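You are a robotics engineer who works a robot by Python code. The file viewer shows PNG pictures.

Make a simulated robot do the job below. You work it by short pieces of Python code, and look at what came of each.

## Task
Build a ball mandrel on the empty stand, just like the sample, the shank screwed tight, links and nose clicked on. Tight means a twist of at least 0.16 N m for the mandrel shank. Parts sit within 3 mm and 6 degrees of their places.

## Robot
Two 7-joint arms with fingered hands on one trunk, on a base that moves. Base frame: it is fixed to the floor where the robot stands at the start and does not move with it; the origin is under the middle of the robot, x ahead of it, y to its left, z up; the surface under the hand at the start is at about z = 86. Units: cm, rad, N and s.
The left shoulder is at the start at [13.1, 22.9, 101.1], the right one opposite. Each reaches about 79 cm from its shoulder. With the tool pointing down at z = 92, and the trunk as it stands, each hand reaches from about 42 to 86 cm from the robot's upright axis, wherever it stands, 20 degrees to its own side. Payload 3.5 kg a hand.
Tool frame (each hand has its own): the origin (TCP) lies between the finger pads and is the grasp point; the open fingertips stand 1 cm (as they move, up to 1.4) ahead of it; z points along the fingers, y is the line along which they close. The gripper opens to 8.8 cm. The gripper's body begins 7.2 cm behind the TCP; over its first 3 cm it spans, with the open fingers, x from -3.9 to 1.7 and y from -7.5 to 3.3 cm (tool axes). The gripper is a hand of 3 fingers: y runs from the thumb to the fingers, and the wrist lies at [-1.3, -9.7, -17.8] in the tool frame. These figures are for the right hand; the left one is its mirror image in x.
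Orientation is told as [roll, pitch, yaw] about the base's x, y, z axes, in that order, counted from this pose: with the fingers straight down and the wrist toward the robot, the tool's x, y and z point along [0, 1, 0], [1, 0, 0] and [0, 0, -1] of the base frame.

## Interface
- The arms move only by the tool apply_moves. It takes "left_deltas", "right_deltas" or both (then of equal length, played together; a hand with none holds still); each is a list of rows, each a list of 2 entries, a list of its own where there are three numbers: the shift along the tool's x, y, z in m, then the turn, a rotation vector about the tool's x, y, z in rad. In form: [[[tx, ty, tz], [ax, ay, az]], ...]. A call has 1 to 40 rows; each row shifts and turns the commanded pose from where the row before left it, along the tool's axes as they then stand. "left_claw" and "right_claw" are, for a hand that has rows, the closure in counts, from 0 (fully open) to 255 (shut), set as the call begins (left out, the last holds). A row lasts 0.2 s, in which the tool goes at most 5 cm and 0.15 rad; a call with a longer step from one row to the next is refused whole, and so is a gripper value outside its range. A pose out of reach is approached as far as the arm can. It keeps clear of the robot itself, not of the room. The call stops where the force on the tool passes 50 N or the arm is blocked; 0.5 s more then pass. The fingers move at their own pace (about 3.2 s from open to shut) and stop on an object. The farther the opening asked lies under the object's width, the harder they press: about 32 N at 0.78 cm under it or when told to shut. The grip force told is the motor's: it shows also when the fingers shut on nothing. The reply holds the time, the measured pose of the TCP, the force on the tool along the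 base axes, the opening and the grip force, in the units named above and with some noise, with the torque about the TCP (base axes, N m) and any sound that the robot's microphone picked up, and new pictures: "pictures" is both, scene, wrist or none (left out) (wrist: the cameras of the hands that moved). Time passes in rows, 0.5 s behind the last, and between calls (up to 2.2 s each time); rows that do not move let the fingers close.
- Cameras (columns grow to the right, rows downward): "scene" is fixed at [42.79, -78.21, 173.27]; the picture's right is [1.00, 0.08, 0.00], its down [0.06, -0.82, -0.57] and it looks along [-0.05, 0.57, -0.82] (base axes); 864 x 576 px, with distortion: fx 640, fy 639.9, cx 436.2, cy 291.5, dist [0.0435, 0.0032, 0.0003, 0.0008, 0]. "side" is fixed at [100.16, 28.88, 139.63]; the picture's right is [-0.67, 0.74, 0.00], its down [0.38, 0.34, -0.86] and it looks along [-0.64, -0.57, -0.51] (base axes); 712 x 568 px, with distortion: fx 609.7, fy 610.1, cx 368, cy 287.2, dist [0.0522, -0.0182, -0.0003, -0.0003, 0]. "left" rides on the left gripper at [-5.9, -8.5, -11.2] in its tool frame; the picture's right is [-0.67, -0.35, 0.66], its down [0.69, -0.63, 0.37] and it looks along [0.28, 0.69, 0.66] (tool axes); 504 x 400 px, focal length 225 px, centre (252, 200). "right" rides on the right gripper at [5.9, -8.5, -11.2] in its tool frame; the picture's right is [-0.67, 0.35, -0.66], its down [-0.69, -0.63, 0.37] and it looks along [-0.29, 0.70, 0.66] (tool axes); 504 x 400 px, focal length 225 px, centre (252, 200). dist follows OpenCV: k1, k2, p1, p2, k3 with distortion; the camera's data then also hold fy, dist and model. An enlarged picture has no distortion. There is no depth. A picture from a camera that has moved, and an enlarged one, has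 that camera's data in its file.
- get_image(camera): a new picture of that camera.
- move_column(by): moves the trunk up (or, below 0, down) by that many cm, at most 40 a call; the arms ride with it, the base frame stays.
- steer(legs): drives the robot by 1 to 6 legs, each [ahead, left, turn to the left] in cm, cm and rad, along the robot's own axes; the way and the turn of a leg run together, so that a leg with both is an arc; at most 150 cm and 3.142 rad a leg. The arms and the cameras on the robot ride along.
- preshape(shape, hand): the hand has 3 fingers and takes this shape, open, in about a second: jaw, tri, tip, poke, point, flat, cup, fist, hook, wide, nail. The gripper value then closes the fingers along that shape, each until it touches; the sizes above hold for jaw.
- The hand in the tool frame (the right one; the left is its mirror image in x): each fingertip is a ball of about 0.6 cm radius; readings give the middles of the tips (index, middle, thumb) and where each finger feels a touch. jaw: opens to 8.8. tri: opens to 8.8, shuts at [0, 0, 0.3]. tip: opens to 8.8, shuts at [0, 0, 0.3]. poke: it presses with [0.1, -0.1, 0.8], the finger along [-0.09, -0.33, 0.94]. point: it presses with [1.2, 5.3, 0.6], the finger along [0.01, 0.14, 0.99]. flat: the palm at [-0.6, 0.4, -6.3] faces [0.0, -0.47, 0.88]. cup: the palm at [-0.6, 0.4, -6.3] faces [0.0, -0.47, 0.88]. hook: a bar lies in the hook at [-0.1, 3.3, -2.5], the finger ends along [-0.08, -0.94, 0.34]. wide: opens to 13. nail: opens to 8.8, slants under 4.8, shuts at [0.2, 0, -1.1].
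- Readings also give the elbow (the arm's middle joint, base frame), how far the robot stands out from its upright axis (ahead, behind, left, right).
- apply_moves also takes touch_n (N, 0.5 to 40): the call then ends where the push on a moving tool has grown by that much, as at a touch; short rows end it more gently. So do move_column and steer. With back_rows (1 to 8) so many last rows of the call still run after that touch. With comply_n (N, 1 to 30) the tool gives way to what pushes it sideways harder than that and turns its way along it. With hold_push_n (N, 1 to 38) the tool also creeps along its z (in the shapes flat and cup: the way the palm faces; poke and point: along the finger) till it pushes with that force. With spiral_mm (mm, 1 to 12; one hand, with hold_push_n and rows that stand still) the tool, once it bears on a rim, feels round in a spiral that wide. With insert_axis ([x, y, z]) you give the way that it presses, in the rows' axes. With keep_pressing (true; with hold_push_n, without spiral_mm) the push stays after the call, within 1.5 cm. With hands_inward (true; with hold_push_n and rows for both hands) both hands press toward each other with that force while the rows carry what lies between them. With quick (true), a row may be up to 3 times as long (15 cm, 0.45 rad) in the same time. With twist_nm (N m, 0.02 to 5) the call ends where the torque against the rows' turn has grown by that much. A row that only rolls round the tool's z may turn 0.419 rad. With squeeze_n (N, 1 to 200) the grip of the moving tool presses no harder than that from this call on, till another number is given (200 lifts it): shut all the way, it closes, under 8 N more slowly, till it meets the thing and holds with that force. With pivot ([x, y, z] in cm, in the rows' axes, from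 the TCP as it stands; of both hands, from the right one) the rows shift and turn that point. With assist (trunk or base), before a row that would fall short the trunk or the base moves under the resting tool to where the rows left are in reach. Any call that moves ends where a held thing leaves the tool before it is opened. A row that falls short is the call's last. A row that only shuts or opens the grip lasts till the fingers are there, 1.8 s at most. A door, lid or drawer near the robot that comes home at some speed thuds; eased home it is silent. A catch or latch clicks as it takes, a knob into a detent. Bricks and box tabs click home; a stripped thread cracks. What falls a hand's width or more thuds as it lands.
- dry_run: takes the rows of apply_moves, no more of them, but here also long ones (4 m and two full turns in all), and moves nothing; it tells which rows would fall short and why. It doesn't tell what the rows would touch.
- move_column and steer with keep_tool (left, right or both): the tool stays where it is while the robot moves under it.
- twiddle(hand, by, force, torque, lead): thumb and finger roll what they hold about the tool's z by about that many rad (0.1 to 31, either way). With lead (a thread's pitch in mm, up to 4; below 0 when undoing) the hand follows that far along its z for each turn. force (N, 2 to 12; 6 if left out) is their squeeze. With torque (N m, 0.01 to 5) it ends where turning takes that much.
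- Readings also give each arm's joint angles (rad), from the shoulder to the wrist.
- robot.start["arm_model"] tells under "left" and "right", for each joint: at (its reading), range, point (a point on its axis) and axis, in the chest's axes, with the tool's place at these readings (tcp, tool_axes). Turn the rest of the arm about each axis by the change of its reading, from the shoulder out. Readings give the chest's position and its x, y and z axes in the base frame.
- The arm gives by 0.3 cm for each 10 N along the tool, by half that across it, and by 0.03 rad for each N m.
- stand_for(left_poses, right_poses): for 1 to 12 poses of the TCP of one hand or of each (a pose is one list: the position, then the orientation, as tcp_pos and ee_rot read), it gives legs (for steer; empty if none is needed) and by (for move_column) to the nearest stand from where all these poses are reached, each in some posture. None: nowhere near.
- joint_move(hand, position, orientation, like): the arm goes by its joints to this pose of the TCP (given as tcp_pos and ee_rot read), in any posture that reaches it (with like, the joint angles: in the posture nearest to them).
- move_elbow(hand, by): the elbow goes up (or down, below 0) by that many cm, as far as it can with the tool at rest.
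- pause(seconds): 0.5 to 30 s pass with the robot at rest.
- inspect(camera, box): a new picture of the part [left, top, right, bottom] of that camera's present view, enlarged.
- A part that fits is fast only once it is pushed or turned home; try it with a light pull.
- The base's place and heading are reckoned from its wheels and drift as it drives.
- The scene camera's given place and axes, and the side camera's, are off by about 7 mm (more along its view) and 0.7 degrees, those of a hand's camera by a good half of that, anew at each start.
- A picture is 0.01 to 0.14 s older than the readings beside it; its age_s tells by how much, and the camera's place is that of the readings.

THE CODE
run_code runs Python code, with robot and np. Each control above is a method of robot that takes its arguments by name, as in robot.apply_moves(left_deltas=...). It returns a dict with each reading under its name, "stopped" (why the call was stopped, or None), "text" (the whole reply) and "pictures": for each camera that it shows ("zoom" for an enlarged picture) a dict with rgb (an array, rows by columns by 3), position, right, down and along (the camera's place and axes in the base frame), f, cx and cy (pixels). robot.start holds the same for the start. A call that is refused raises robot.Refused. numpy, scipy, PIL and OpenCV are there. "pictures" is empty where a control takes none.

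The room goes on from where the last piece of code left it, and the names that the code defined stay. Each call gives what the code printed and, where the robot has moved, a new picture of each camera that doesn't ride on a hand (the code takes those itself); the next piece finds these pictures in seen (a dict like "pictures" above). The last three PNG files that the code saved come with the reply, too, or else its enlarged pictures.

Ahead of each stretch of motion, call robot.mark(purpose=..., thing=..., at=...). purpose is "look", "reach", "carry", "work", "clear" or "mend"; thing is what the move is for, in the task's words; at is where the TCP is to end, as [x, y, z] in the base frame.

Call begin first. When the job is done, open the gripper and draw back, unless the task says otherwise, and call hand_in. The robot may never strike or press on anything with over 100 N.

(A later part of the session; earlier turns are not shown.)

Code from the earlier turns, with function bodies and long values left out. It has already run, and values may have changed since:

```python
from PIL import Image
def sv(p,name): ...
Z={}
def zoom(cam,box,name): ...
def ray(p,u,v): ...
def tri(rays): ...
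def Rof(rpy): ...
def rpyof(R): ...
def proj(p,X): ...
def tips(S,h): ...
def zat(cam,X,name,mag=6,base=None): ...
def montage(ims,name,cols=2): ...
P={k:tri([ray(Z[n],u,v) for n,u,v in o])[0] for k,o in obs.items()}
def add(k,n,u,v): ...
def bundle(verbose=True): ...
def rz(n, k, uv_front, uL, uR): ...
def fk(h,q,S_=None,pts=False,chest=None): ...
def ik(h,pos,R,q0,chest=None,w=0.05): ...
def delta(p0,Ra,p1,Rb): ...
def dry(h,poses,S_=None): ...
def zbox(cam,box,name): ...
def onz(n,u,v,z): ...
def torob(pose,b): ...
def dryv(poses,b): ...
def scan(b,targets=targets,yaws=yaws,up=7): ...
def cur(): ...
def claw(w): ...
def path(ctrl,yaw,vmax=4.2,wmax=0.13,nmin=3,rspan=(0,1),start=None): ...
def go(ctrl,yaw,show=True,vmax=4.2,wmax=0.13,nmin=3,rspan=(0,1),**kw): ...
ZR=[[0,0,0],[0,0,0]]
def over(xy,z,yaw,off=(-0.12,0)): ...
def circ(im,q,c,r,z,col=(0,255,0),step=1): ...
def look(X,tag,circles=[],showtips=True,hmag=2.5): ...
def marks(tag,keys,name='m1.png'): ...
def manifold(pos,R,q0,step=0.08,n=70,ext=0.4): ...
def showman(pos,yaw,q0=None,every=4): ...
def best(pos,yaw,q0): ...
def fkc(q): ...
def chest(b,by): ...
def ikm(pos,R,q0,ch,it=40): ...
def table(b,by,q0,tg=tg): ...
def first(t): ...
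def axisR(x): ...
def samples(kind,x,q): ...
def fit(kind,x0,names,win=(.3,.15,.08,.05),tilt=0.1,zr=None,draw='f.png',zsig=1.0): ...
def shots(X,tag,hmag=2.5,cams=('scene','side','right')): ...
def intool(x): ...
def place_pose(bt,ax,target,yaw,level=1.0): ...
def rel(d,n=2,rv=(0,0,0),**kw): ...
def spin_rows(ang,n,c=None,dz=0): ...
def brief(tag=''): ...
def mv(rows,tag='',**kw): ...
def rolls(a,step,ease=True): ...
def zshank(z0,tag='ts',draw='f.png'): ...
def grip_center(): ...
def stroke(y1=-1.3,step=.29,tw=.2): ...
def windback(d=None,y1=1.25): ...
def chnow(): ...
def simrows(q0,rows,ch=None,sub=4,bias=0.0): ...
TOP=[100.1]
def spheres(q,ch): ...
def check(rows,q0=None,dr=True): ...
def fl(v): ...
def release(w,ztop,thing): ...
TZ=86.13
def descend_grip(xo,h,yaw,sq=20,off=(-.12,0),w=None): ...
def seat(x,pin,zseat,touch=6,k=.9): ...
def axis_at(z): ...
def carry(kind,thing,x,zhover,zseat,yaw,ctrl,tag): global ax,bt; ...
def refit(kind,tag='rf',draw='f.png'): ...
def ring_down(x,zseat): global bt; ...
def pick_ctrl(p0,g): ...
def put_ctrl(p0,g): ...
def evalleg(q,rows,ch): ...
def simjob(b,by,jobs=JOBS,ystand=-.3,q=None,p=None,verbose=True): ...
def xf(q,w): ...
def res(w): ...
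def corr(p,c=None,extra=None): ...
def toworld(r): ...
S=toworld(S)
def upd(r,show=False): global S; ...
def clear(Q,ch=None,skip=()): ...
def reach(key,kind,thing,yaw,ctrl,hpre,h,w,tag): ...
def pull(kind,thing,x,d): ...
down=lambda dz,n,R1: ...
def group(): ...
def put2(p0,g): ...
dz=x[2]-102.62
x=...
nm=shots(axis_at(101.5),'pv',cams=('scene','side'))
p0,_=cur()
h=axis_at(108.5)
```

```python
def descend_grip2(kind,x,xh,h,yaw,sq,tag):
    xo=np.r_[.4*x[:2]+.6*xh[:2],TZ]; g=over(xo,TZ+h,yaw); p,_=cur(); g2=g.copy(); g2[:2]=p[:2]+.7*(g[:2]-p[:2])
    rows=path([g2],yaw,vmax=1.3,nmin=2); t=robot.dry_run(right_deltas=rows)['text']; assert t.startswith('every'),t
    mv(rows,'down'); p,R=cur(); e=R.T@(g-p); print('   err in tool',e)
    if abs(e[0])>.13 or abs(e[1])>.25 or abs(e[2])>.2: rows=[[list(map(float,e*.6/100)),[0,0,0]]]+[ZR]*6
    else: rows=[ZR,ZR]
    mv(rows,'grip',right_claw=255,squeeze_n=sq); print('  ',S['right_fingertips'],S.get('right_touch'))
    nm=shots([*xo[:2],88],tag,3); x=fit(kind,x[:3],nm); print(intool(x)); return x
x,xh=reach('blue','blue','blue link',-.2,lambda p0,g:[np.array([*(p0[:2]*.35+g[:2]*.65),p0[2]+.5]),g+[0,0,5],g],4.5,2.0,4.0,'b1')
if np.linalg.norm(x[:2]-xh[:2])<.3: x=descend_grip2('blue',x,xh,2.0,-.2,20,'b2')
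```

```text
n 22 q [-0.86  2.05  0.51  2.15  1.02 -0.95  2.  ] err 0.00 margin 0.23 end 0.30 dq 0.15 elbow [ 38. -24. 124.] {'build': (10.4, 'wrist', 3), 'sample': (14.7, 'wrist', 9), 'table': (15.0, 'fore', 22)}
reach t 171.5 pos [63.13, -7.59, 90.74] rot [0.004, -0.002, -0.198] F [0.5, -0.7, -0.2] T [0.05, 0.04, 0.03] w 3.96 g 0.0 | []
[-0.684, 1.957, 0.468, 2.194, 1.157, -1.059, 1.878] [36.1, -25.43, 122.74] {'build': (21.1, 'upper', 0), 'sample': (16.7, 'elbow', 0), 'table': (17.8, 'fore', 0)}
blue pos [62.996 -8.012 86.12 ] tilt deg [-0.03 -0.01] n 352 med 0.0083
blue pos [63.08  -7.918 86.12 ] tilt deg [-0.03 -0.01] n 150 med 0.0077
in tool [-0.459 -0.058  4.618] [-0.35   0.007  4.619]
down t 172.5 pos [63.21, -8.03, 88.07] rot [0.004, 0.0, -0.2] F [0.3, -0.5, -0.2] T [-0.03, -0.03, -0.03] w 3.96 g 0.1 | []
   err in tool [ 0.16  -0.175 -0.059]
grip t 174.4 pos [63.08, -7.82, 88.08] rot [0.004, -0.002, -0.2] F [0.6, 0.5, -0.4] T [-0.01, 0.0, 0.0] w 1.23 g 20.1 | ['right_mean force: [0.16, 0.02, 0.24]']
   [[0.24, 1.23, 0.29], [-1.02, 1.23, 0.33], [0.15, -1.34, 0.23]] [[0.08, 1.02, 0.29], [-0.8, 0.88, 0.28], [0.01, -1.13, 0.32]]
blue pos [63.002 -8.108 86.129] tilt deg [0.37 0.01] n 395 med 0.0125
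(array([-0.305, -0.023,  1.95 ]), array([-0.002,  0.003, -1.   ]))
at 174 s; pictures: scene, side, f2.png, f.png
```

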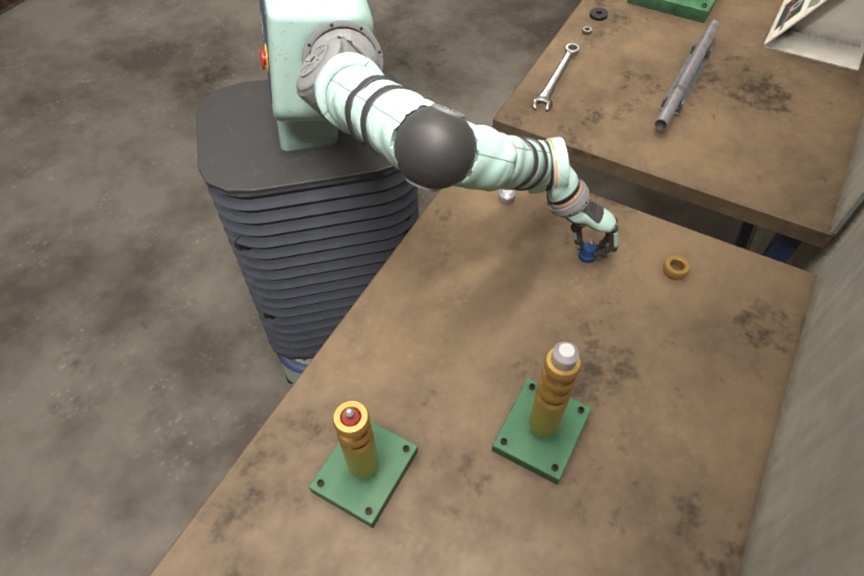

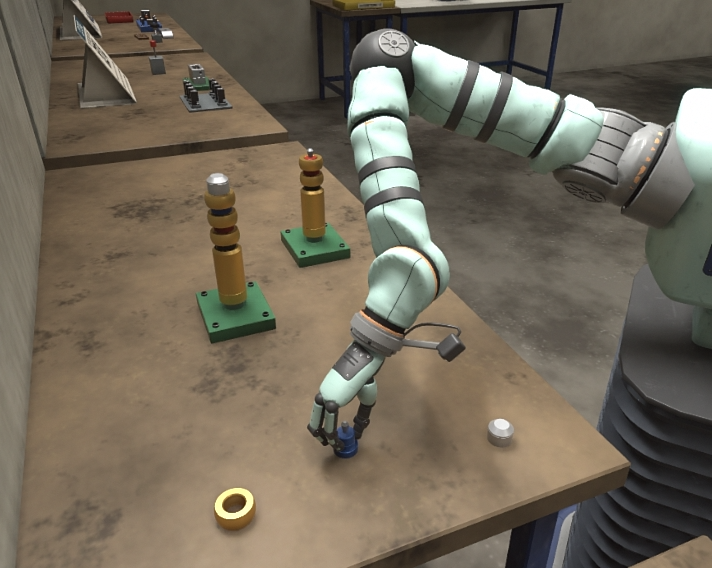

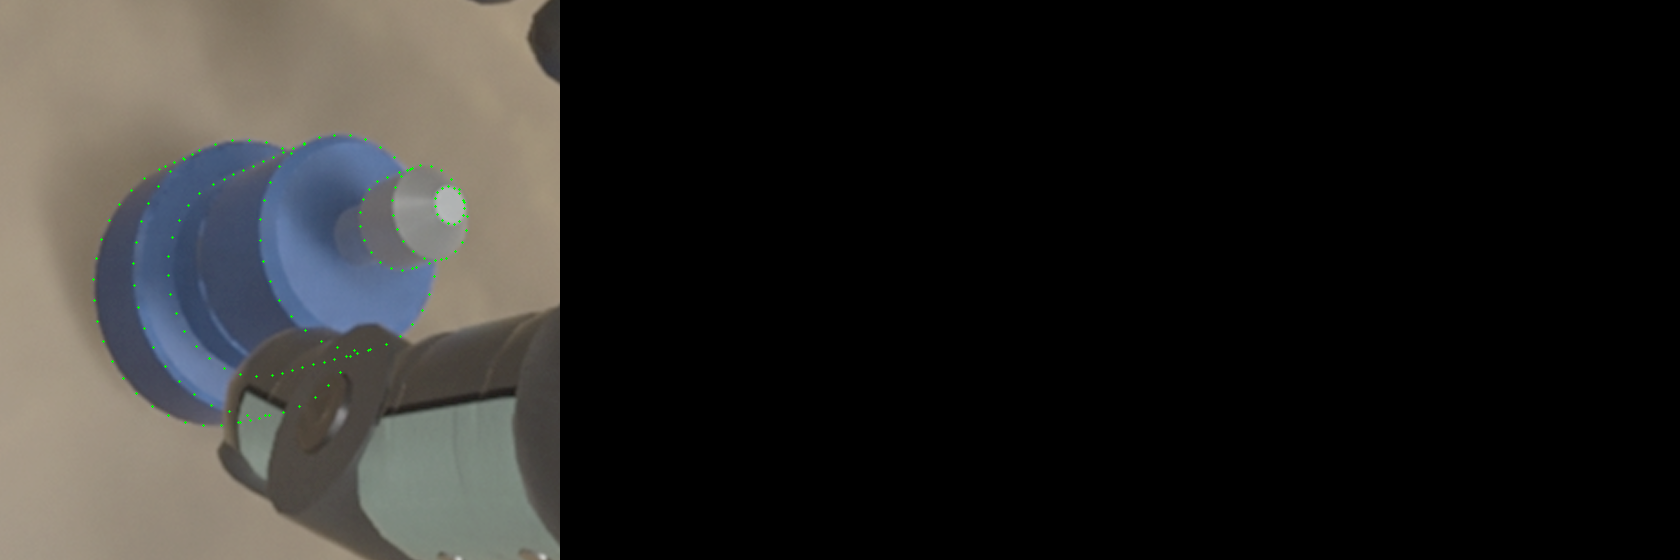

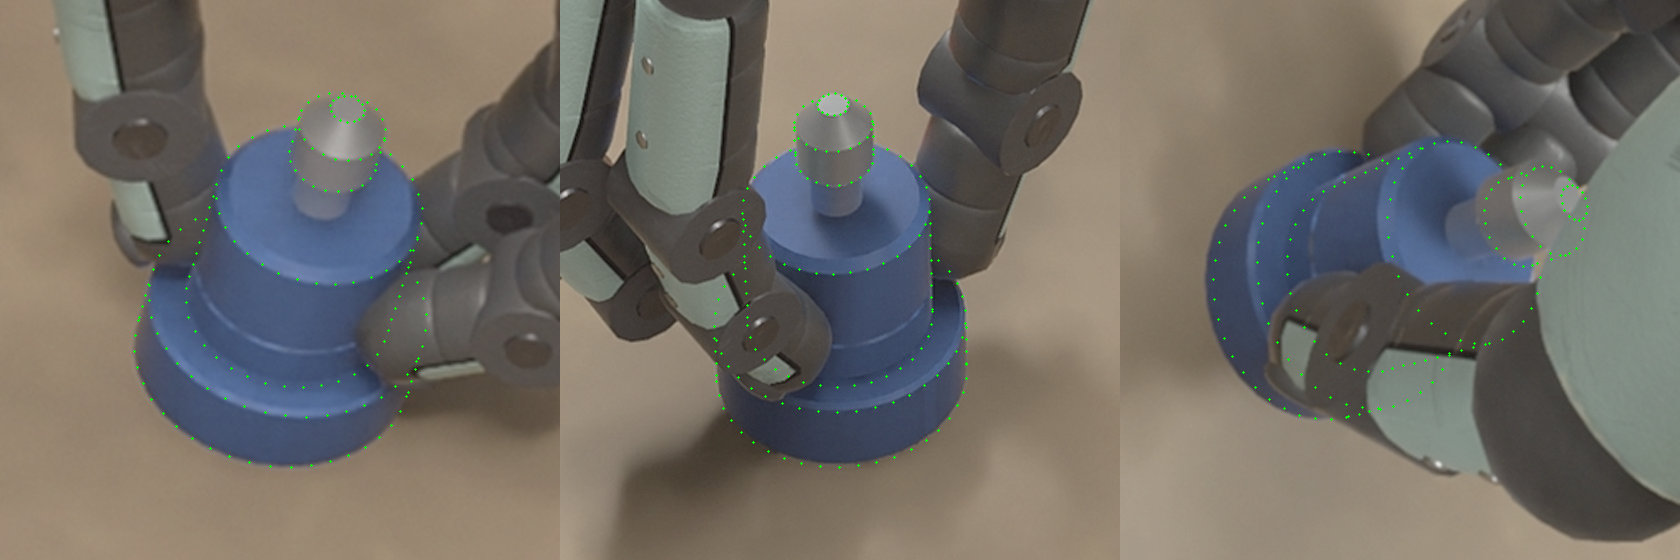

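```python
def axis_at(z): return np.array([30.012,-48.18+(z-89.6)*0.0052,z])
TOP[0]=105.85
x=carry('blue','blue link',x,106.45,104.38,-.15,put2,'b3'); print(S['right_fingertips'],S.get('right_touch'))
```

```text
n 22 q [-0.86  0.89  1.86  1.38  2.34 -2.27  0.21] err 0.00 margin 0.21 end 0.29 dq 0.17 elbow [ 10. -27. 108.] {'build': (11.5, 'wrist', 22), 'sample': (15.1, 'wrist', 11), 'table': (15.2, 'fore', 0)}
   every row is in reach
dist/bottom-top [[10.1, 2.7], [6.8, 3.1], [4.0, 3.2], [2.0, 2.7], [0.7, 1.8], [0.4, 0.9], [0.4, 0.6]]
carry t 178.4 pos [31.87, -45.36, 110.94] rot [-0.004, 0.0, -0.153] F [-0.4, 0.2, -0.9] T [0.0, -0.02, 0.0] w 0.0 g 8.9 | ['heard: pop, thud', 'stopped in row 19 (right hand): the held thing left the tool; the commanded pose is now the measured one']
[-0.925, 0.901, 1.861, 1.489, 2.384, -2.231, 0.321] [9.2, -27.51, 109.94]
blue pos [ 31.857 -45.479 109.116] tilt deg [0.31 0.21] n 132 med 0.02
blue pos [ 31.863 -45.741 109.15 ] tilt deg [-7.88  1.34] n 110 med 0.0141
(array([-0.371,  0.051,  1.791]), array([ 0.135,  0.002, -0.991])) off [-1.851 -2.351 -2.7  ]
[[0.46, 0.41, 0.44], [-1.02, 0.37, 0.24], [-0.05, -0.6, 0.24]] [[0.08, 1.02, 0.29], [-0.8, 0.88, 0.28], [0.01, -1.13, 0.32]]
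at 179 s; pictures: scene, side, f.png
```

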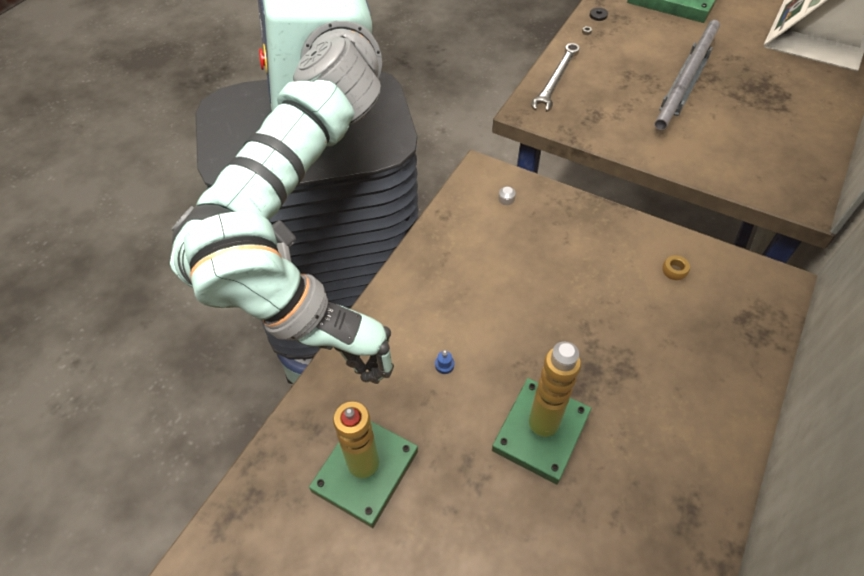

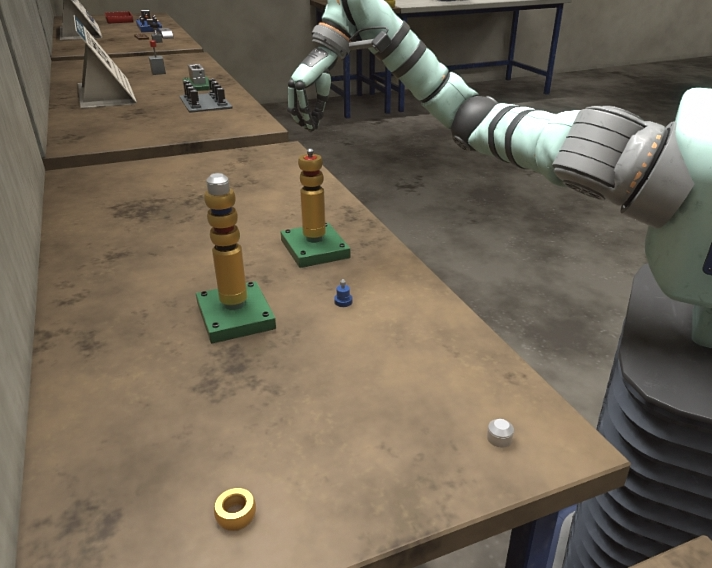

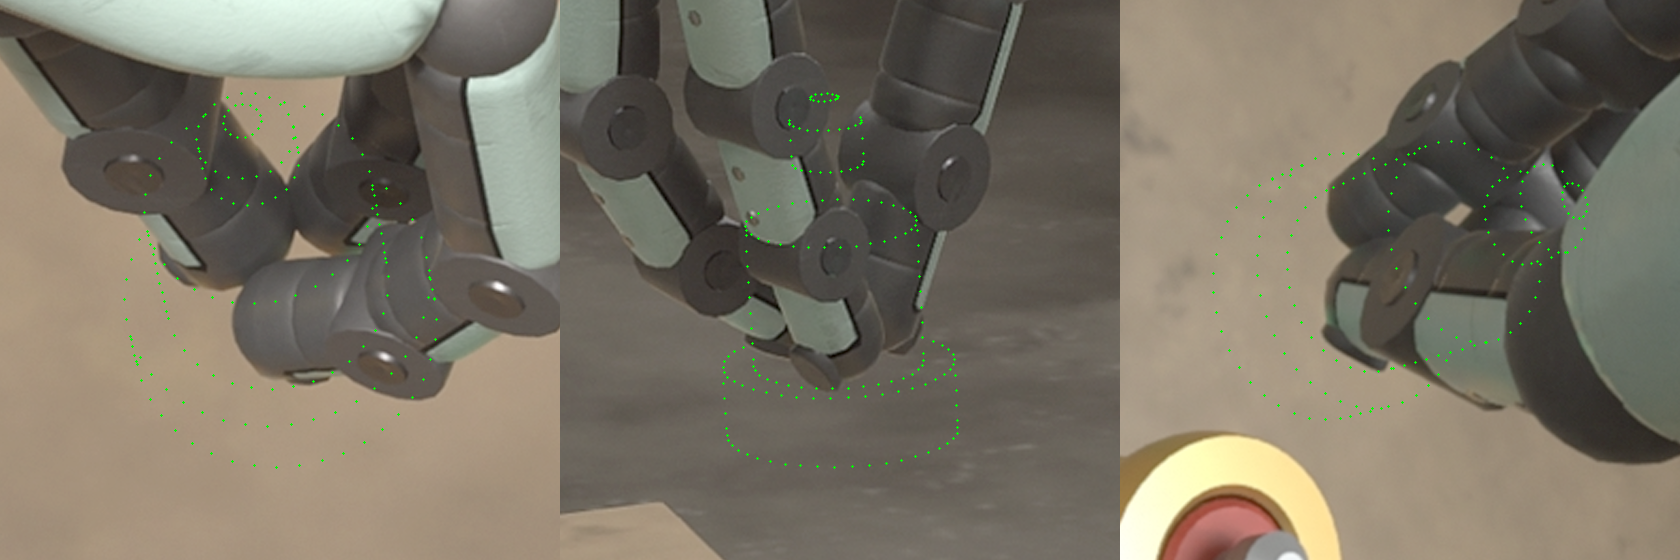

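```python
b=tri([ray(corr({**seen['scene'],'cam':'scene'}),445,352),ray(corr({**seen['side'],'cam':'side'}),343,280)])[0]; print(b)
nm=shots(b-[0,0,2],'bf',cams=('scene','side')); xb=fit('blue',[b[0],b[1],TZ],nm,win=(.5,.3,.15,.08,.05))
nm=shots(axis_at(101.5),'pv',cams=('scene','side')); xr=fit('ring',axis_at(99.67),nm,draw=None,tilt=.005); xr=fit('ring',axis_at(102.55),nm,draw='f2.png',tilt=.005); x=fit('red',axis_at(101.55),nm,zr=(2.7,5),tilt=.003,draw=None)
im=Z['pv_side']['rgb']; Image.fromarray(im[80:480,180:530]).resize((875,1000),Image.BICUBIC).save('a.png')
```

```text
[ 39.928 -30.962  90.364]
blue pos [ 39.898 -30.979  86.125] tilt deg [-0.15  0.13] n 352 med 0.008
ring pos [ 30.011 -48.114  99.626] tilt deg [-0.23 -0.14] n 194 med 0.0146
ring pos [ 30.068 -48.152 102.489] tilt deg [-0.33 -0.3 ] n 271 med 0.0077
red pos [ 30.003 -48.129 101.479] tilt deg [-0.23  0.02] n 164 med 0.0083
at 179 s; pictures: f.png, f2.png, a.png
```

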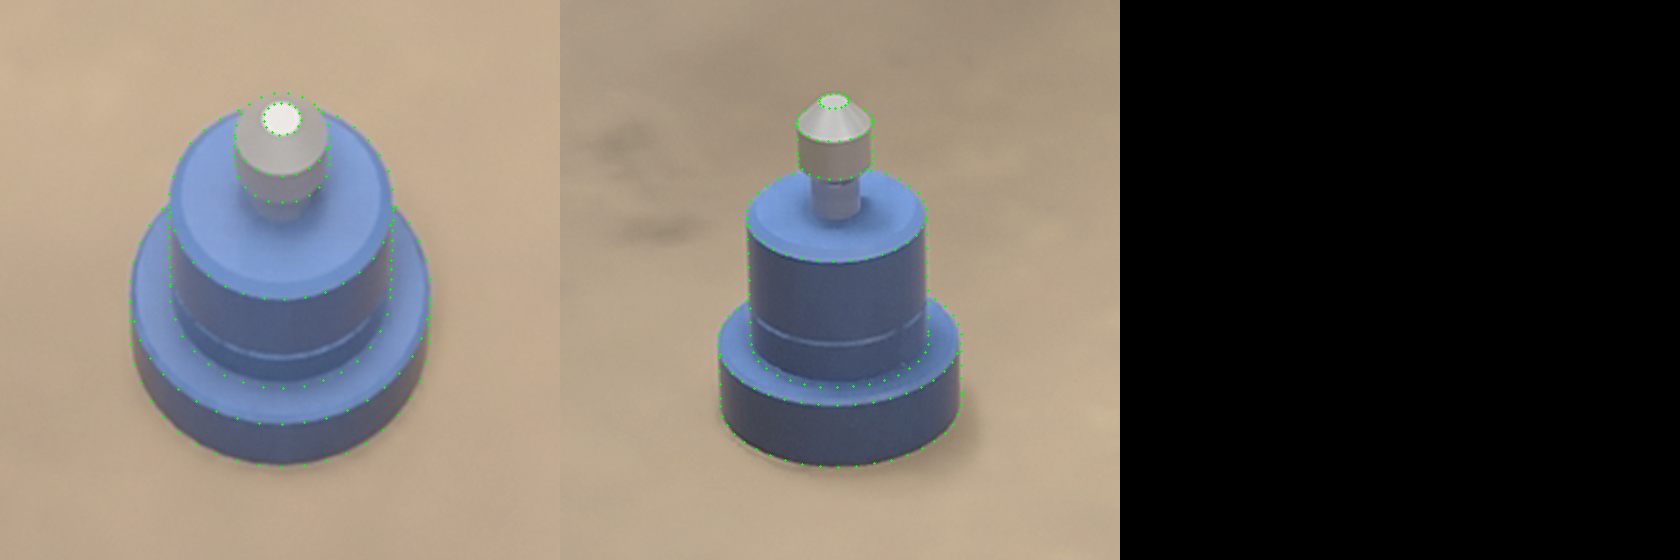

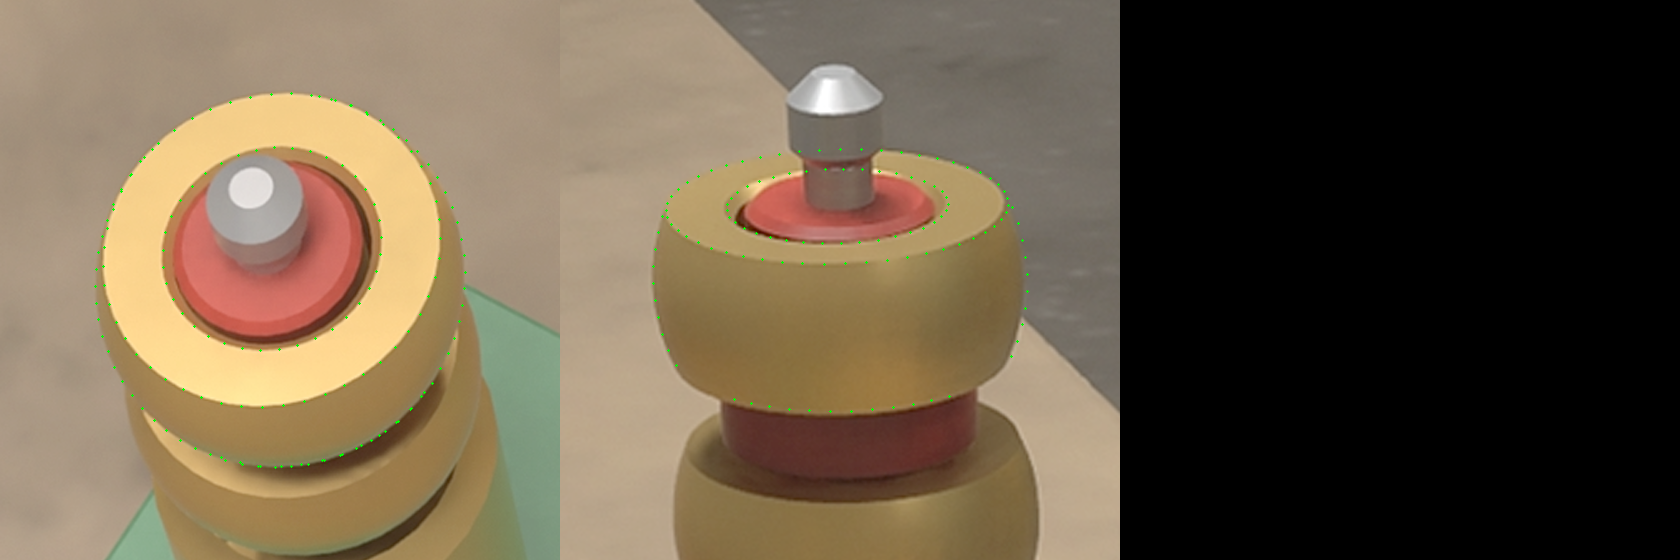

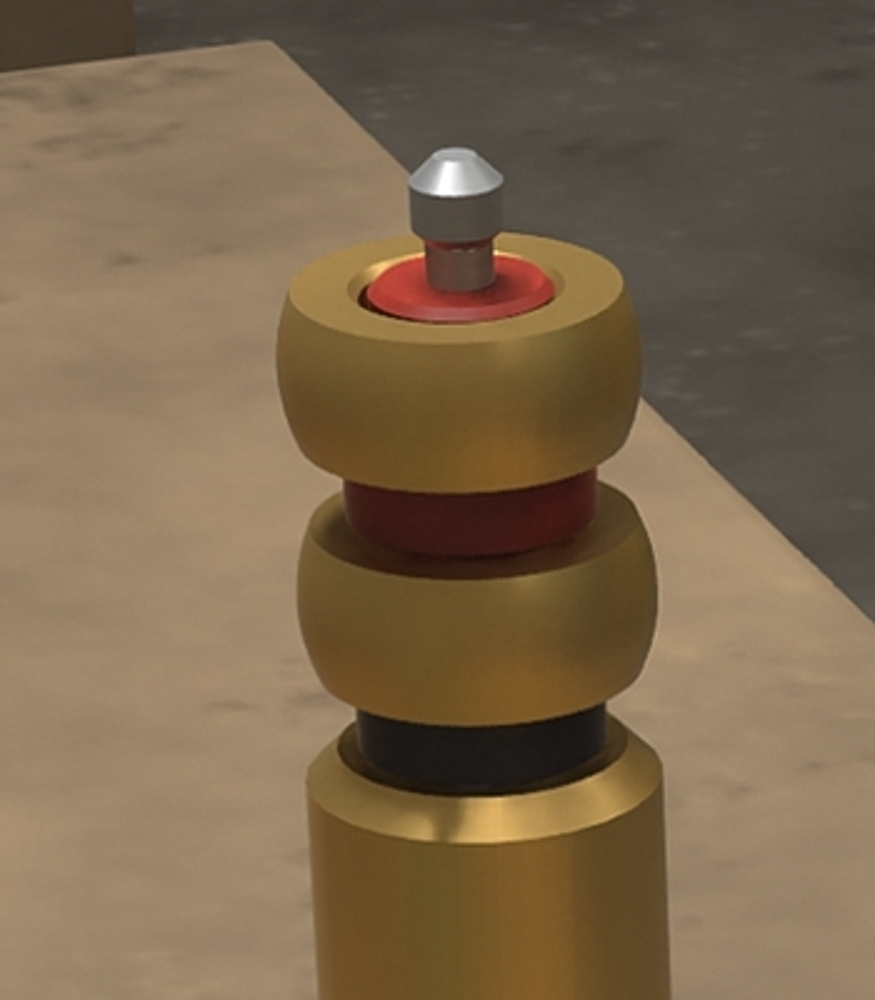

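```python
P['blue']=np.array([xb[0],xb[1],90.45]); yw=-.15
g=over(P['blue'],TZ+4.2,yw,(.06,0)); p0,_=cur()
robot.mark(purpose='mend',thing='blue link',at=fl([g[0],g[1],TZ+2]))
rows=path([np.array([g[0],g[1],p0[2]-1]),g],yw); full=rows+[[[0,0,.011],[0,0,0]]]*2; Q=check(full); print(clear(Q))
mv(rows,'reach',right_claw=claw(3.8)); print(clear([S['right_joint angles']]))
def settle(xo,h,yaw,offx=.06):
    g=over(xo,TZ+h,yaw,(offx,0)); p,_=cur(); g2=g.copy(); g2[:2]=p[:2]+.7*(g[:2]-p[:2])
    rows=path([g2],yaw,vmax=1.3,nmin=2); t=robot.dry_run(right_deltas=rows)['text']; assert t.startswith('every'),t
    mv(rows,'down')
settle(xb,2.0,yw)
nm=shots([*xb[:2],88],'b4',3); x=fit('blue',xb[:3],nm[:2],tilt=1e-3,draw=None); xh=fit('blue',x,nm[2:],tilt=1e-4,zsig=1e-3,draw=None); print(intool(x)[0],intool(xh)[0])
look([*xb[:2],88],'b5')
```

```text
n 13 q [-0.39  0.33  1.37  2.19  1.75 -2.03  0.34] err 0.00 margin 0.23 end 0.33 dq 0.15 elbow [ 12. -16.  90.] {'build': (9.5, 'wrist', 9), 'sample': (15.7, 'wrist', 13), 'table': (3.6, 'elbow', 13)}
   every row is in reach
{'build': (4.6, 'thumb', 0), 'sample': (10.2, 'fing', 6), 'table': (3.6, 'elbow', 13)}
reach t 181.1 pos [39.83, -30.88, 90.56] rot [0.003, 0.003, -0.15] F [-0.2, 0.3, -0.2] T [0.0, -0.04, 0.02] w 3.75 g 0.0 | []
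{'build': (9.6, 'wrist', 0), 'sample': (10.5, 'fing', 0), 'table': (5.3, 'elbow', 0)}
down t 181.8 pos [39.94, -31.15, 87.97] rot [0.003, 0.003, -0.15] F [-0.7, 0.1, 0.5] T [0.0, -0.01, 0.0] w 3.75 g 0.0 | []
blue pos [ 39.899 -30.971  86.119] tilt deg [-0.    0.04] n 346 med 0.0079
blue pos [ 39.864 -30.962  86.119] tilt deg [-0.    0.04] n 150 med 0.0107
[ 0.166 -0.062  1.851] [ 0.169 -0.098  1.851]
at 182 s; pictures: scene, side, v1.png, v2.png
```

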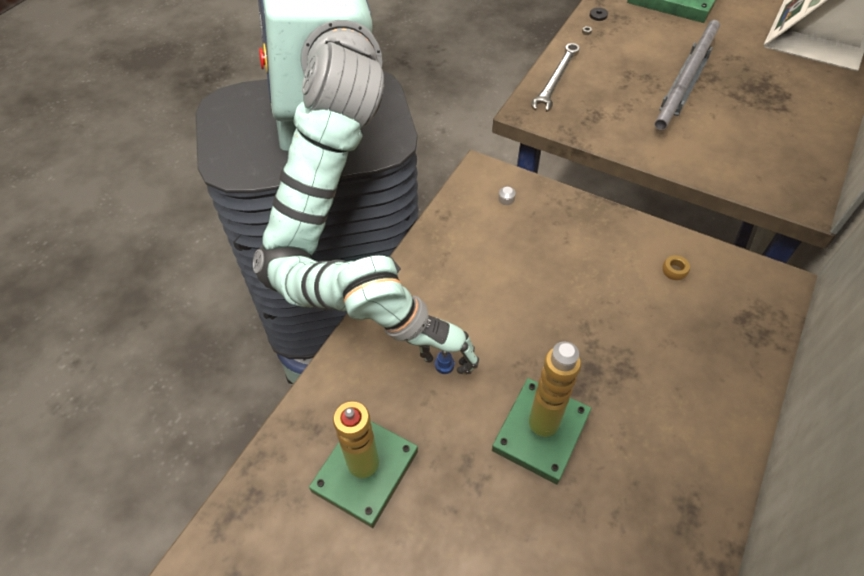

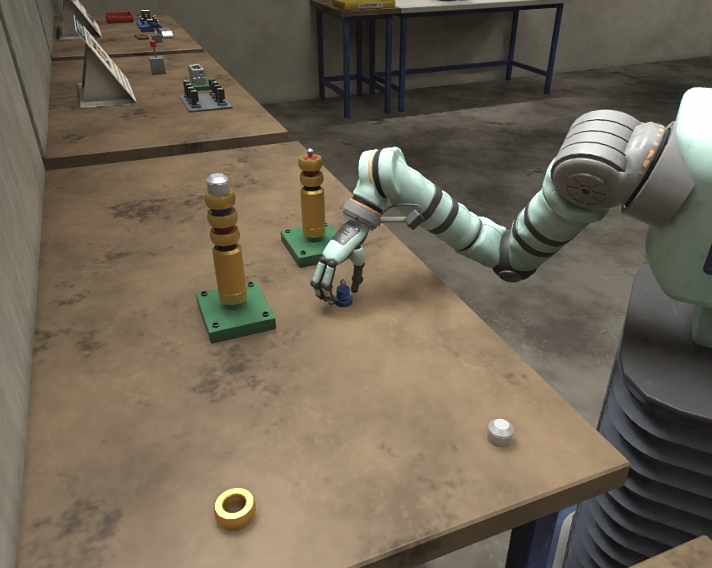

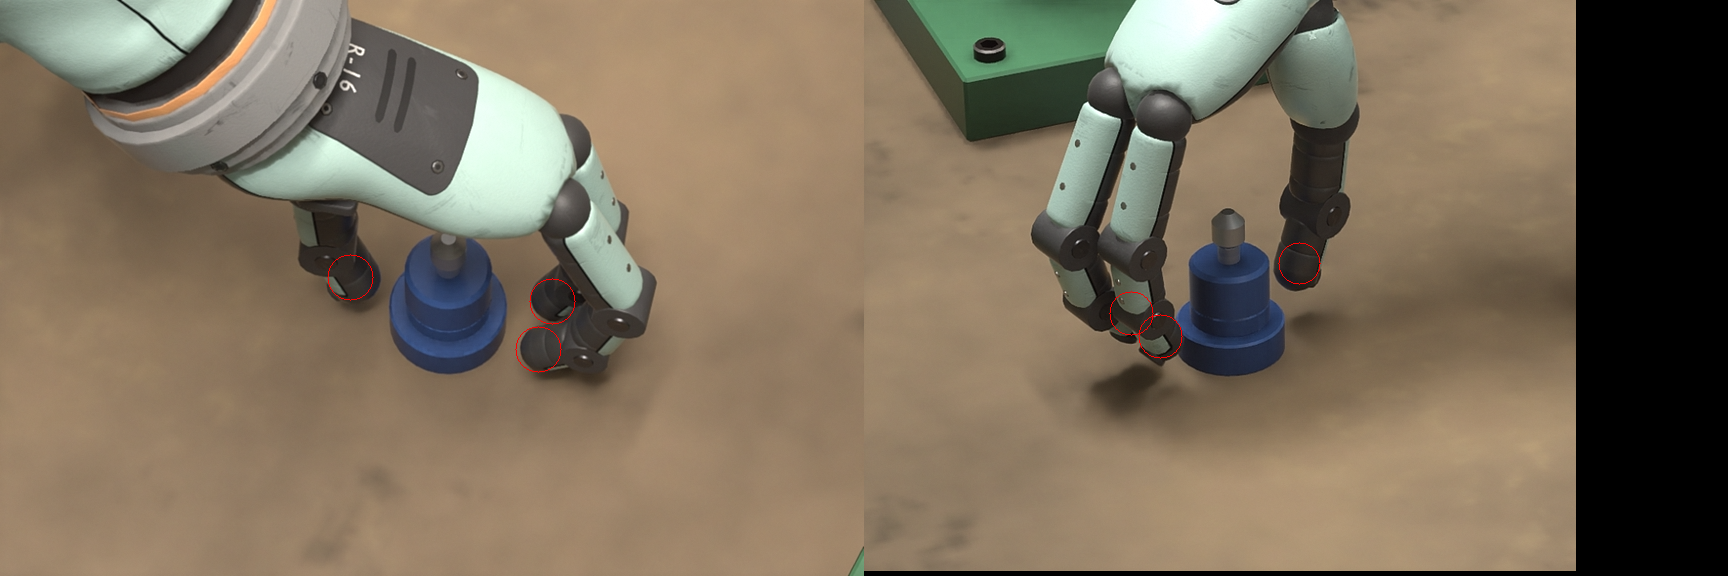

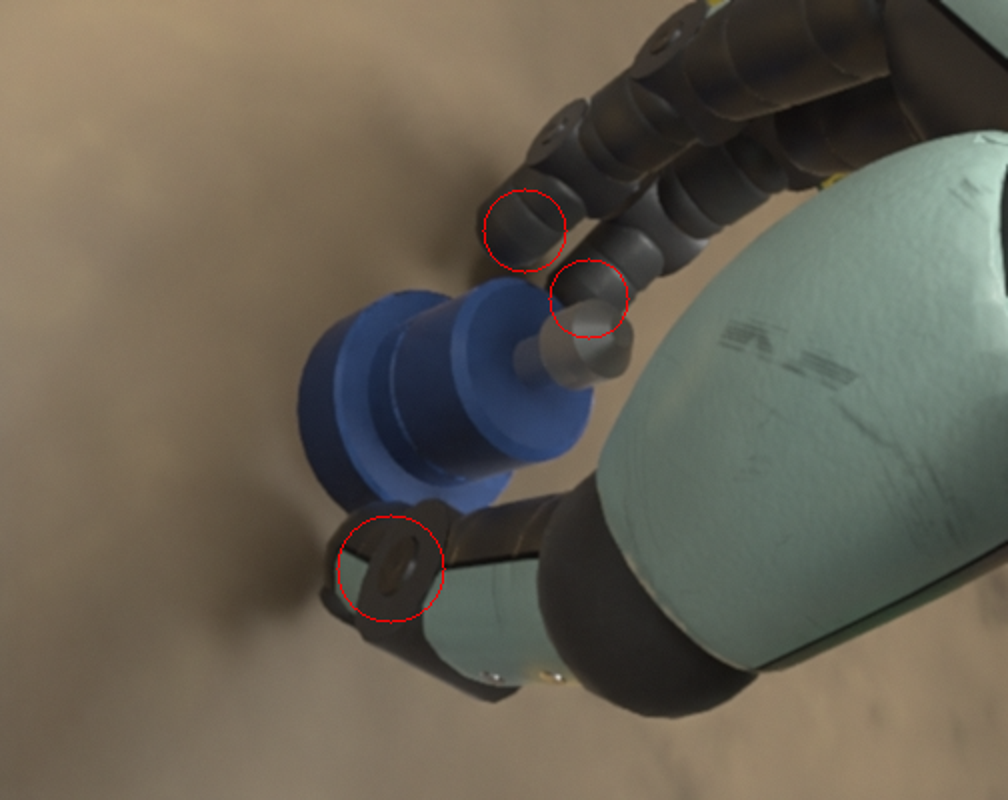

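```python
def trim(xo,h,w,offx=-.02,tol=.1,tries=2,gain=.7):
    for i in range(tries):
        e=intool(np.r_[xo[:3],0,0])[0]-[offx,0,h]; print('   in-tool error',e.round(2))
        if abs(e[0])<=tol and abs(e[1])<.25 and abs(e[2])<.2: return True
        mv([[list(map(float,e*gain/100)),[0,0,0]]],'trim',right_claw=claw(w))
    e=intool(np.r_[xo[:3],0,0])[0]-[offx,0,h]; print('   in-tool error',e.round(2)); return abs(e[0])<=tol+.03
if trim(x,2.0,3.3,gain=.55):
    mv([ZR,ZR],'grip',right_claw=255,squeeze_n=11); print('  ',S['right_fingertips'],S.get('right_touch'))
    nm=shots([*xb[:2],88],'b6',3); x=fit('blue',x[:3],nm[:2]); print(intool(x))
```

```text
in-tool error [ 0.19 -0.06 -0.15]
trim t 182.5 pos [39.89, -30.99, 87.98] rot [0.001, 0.003, -0.15] F [0.4, 0.1, -0.3] T [0.01, 0.0, -0.02] w 3.14 g 0.0 | []
   in-tool error [ 0.04  0.01 -0.14]
grip t 184.0 pos [39.9, -30.99, 88.02] rot [0.001, 0.003, -0.15] F [-0.2, 0.9, 0.7] T [0.0, -0.04, -0.01] w 1.4 g 10.7 | ['right_mean force: [-0.05, 0.1, 0.3]']
   [[0.5, 1.23, 0.45], [-0.92, 1.21, 0.35], [-0.03, -1.63, 0.16]] [[0.41, 0.89, 0.5], [-0.69, 0.78, 0.27], [0.02, -1.27, 0.32]]
blue pos [ 39.938 -31.012  86.132] tilt deg [-0.37  0.34] n 314 med 0.0084
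(array([-0.018,  0.046,  1.888]), array([ 0.008,  0.002, -1.   ]))
at 184 s; pictures: scene, side, f.png
```

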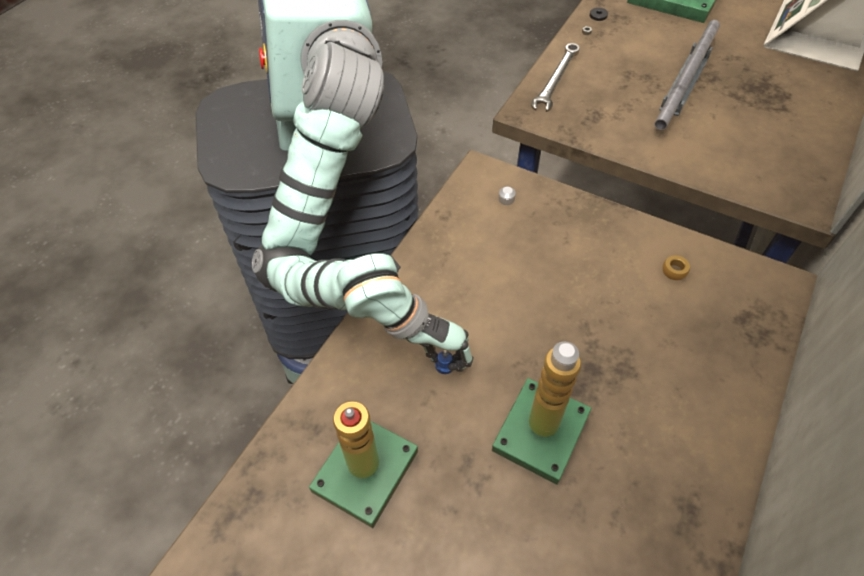

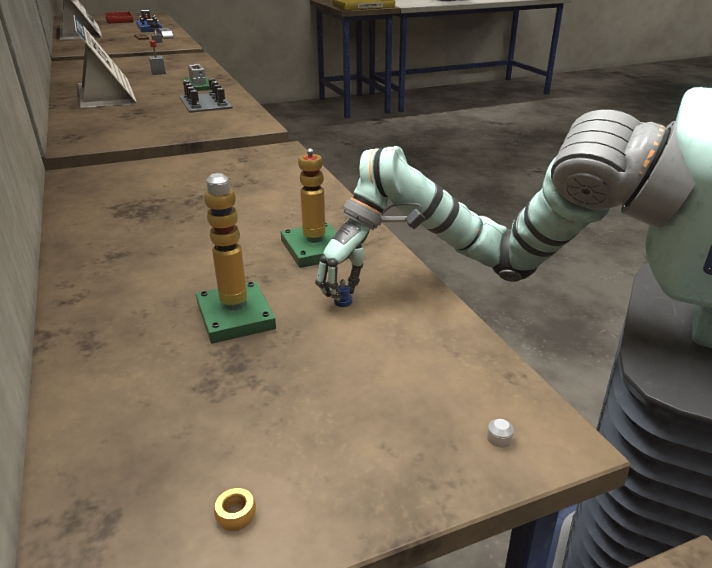

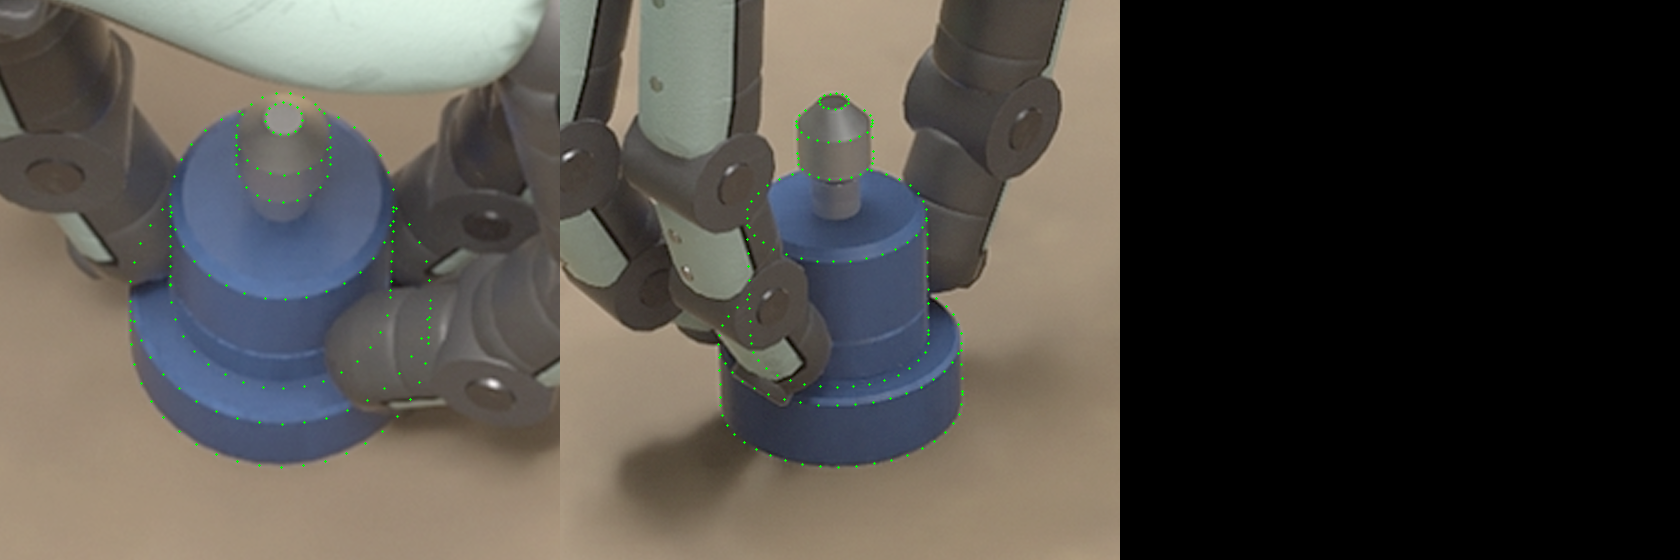

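```python
def put3(p0,g):
    u=p0[:2]-g[:2];u/=np.linalg.norm(u)
    return [p0+[0,0,15],g+[*(u*7),2.6],g+[0,0,1.9],g]
x=carry('blue','blue link',x,106.4,104.38,-.15,put3,'b7'); print(S['right_fingertips'],S.get('right_touch'))
xr=fit('red',axis_at(101.5),['b7_scene','b7_side'],zr=(2.7,5),tilt=.003,draw=None)
```

```text
n 13 q [-0.86  0.89  1.85  1.37  2.33 -2.26  0.2 ] err 0.00 margin 0.23 end 0.29 dq 0.16 elbow [ 10. -28. 108.] {'build': (9.5, 'wrist', 3), 'sample': (15.6, 'wrist', 2), 'table': (3.5, 'elbow', 0)}
   every row is in reach
dist/bottom-top [[14.1, -1.2], [10.7, 0.8], [7.1, 2.3], [3.6, 2.8], [1.1, 2.2], [0.2, 1.1], [0.1, 0.6]]
carry t 186.9 pos [29.91, -47.95, 108.42] rot [-0.004, -0.005, -0.148] F [-1.1, 0.3, -0.4] T [0.0, 0.03, 0.0] w 1.31 g 10.8 | []
[-0.867, 0.885, 1.855, 1.379, 2.33, -2.257, 0.197] [10.1, -27.29, 108.7]
blue pos [ 29.86  -48.048 106.333] tilt deg [-3.45  2.2 ] n 403 med 0.0146
blue pos [ 29.877 -47.981 106.327] tilt deg [-2.47  1.97] n 290 med 0.0129
(array([-0.027, -0.039,  2.093]), array([ 0.044,  0.033, -0.999])) off [ 0.135 -0.112  0.073]
[[0.5, 1.23, 0.45], [-0.92, 1.21, 0.35], [0.06, -1.48, 0.21]] [[0.32, 0.85, 0.4], [-0.74, 0.83, 0.28], [0.04, -1.1, 0.26]]
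red pos [ 29.998 -48.197 101.448] tilt deg [-0.13  0.04] n 116 med 0.0171
at 187 s; pictures: scene, side, f.png
```

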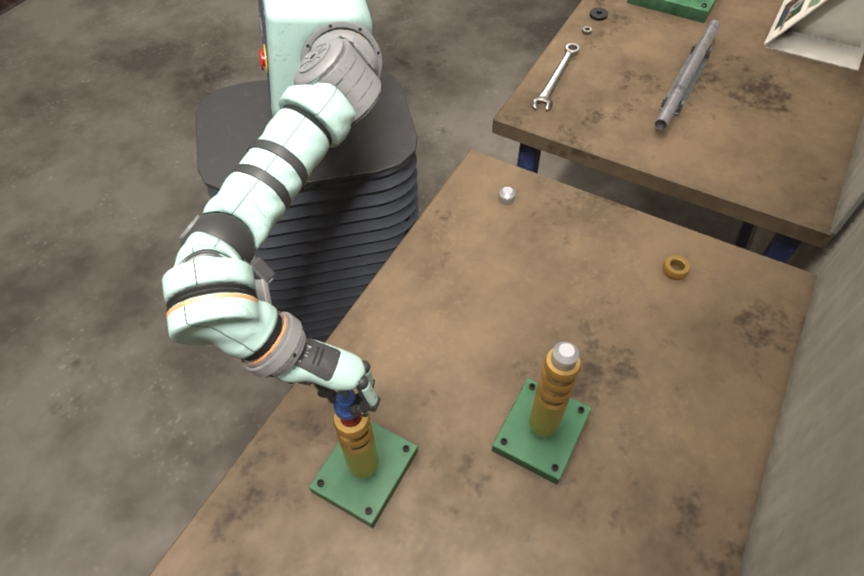

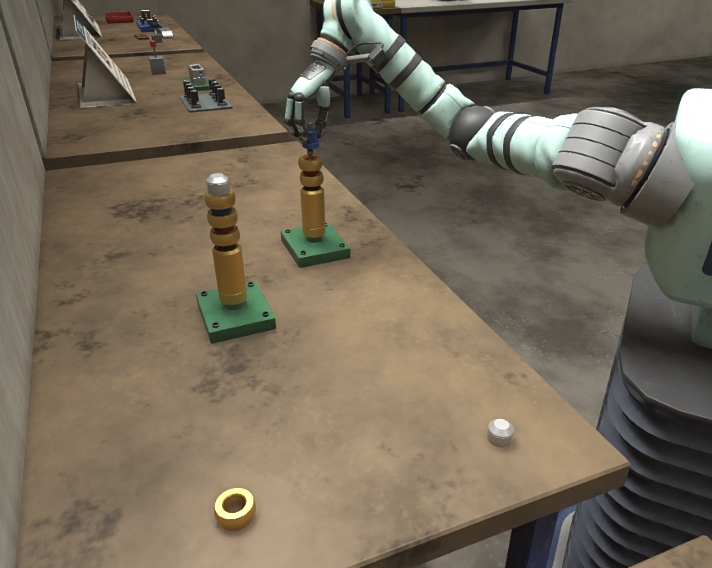

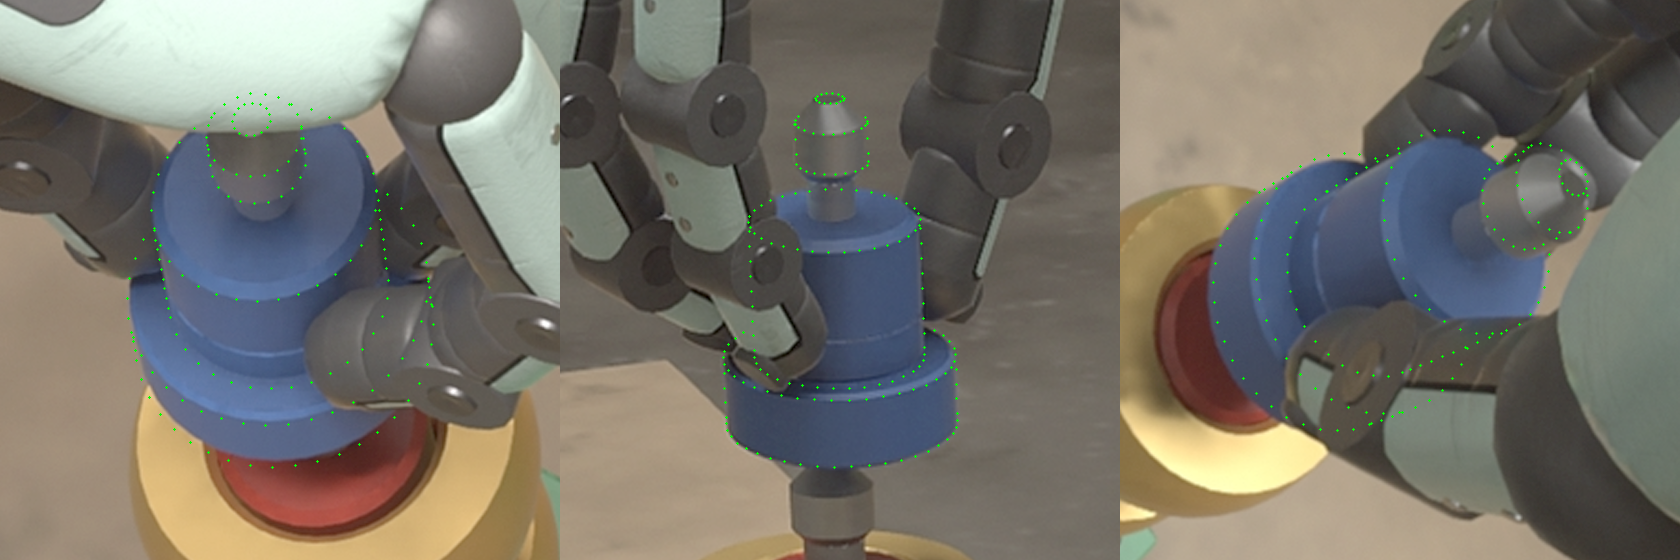

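```python
def square(x,zt,gain=.85):
    p,R=cur(); w=np.array([np.radians(-.3)-x[3],-x[4],0])*.9
    if np.linalg.norm(w)<np.radians(.8): w*=0
    e=axis_at(zt)-x[:3]; e[:2]*=gain
    return mv(rel(np.cross(w,p-x[:3])+e,1,rv=w),'square')
bt,_=intool(x)
square(x,106.05); x=refit('blue'); bt,_=intool(x)
d=axis_at(x[2])-x[:3]
if np.linalg.norm(d)<.22:
    dz=x[2]-104.46
    mv(rel([d[0]*.6,d[1]*.6,-.15],1)+rel([0,0,-(dz-.15)],5),'seat',touch_n=5); x=refit('blue')
```

```text
square t 187.5 pos [30.14, -48.16, 107.85] rot [0.032, -0.032, -0.152] F [-0.2, -0.3, -0.7] T [-0.01, -0.01, -0.01] w 1.31 g 10.7 | []
blue pos [ 29.984 -48.074 105.942] tilt deg [0.71 0.69] n 266 med 0.0172
   off [ 0.028 -0.021  0.   ]
seat t 189.0 pos [30.01, -48.07, 106.64] rot [0.029, -0.031, -0.151] F [1.7, -1.3, -0.8] T [0.0, -0.03, 0.02] w 1.3 g 10.7 | []
blue pos [ 29.958 -48.12  104.585] tilt deg [-1.51 -0.05] n 266 med 0.0118
   off [0.054 0.018 0.   ]
at 189 s; pictures: scene, side, f.png
```

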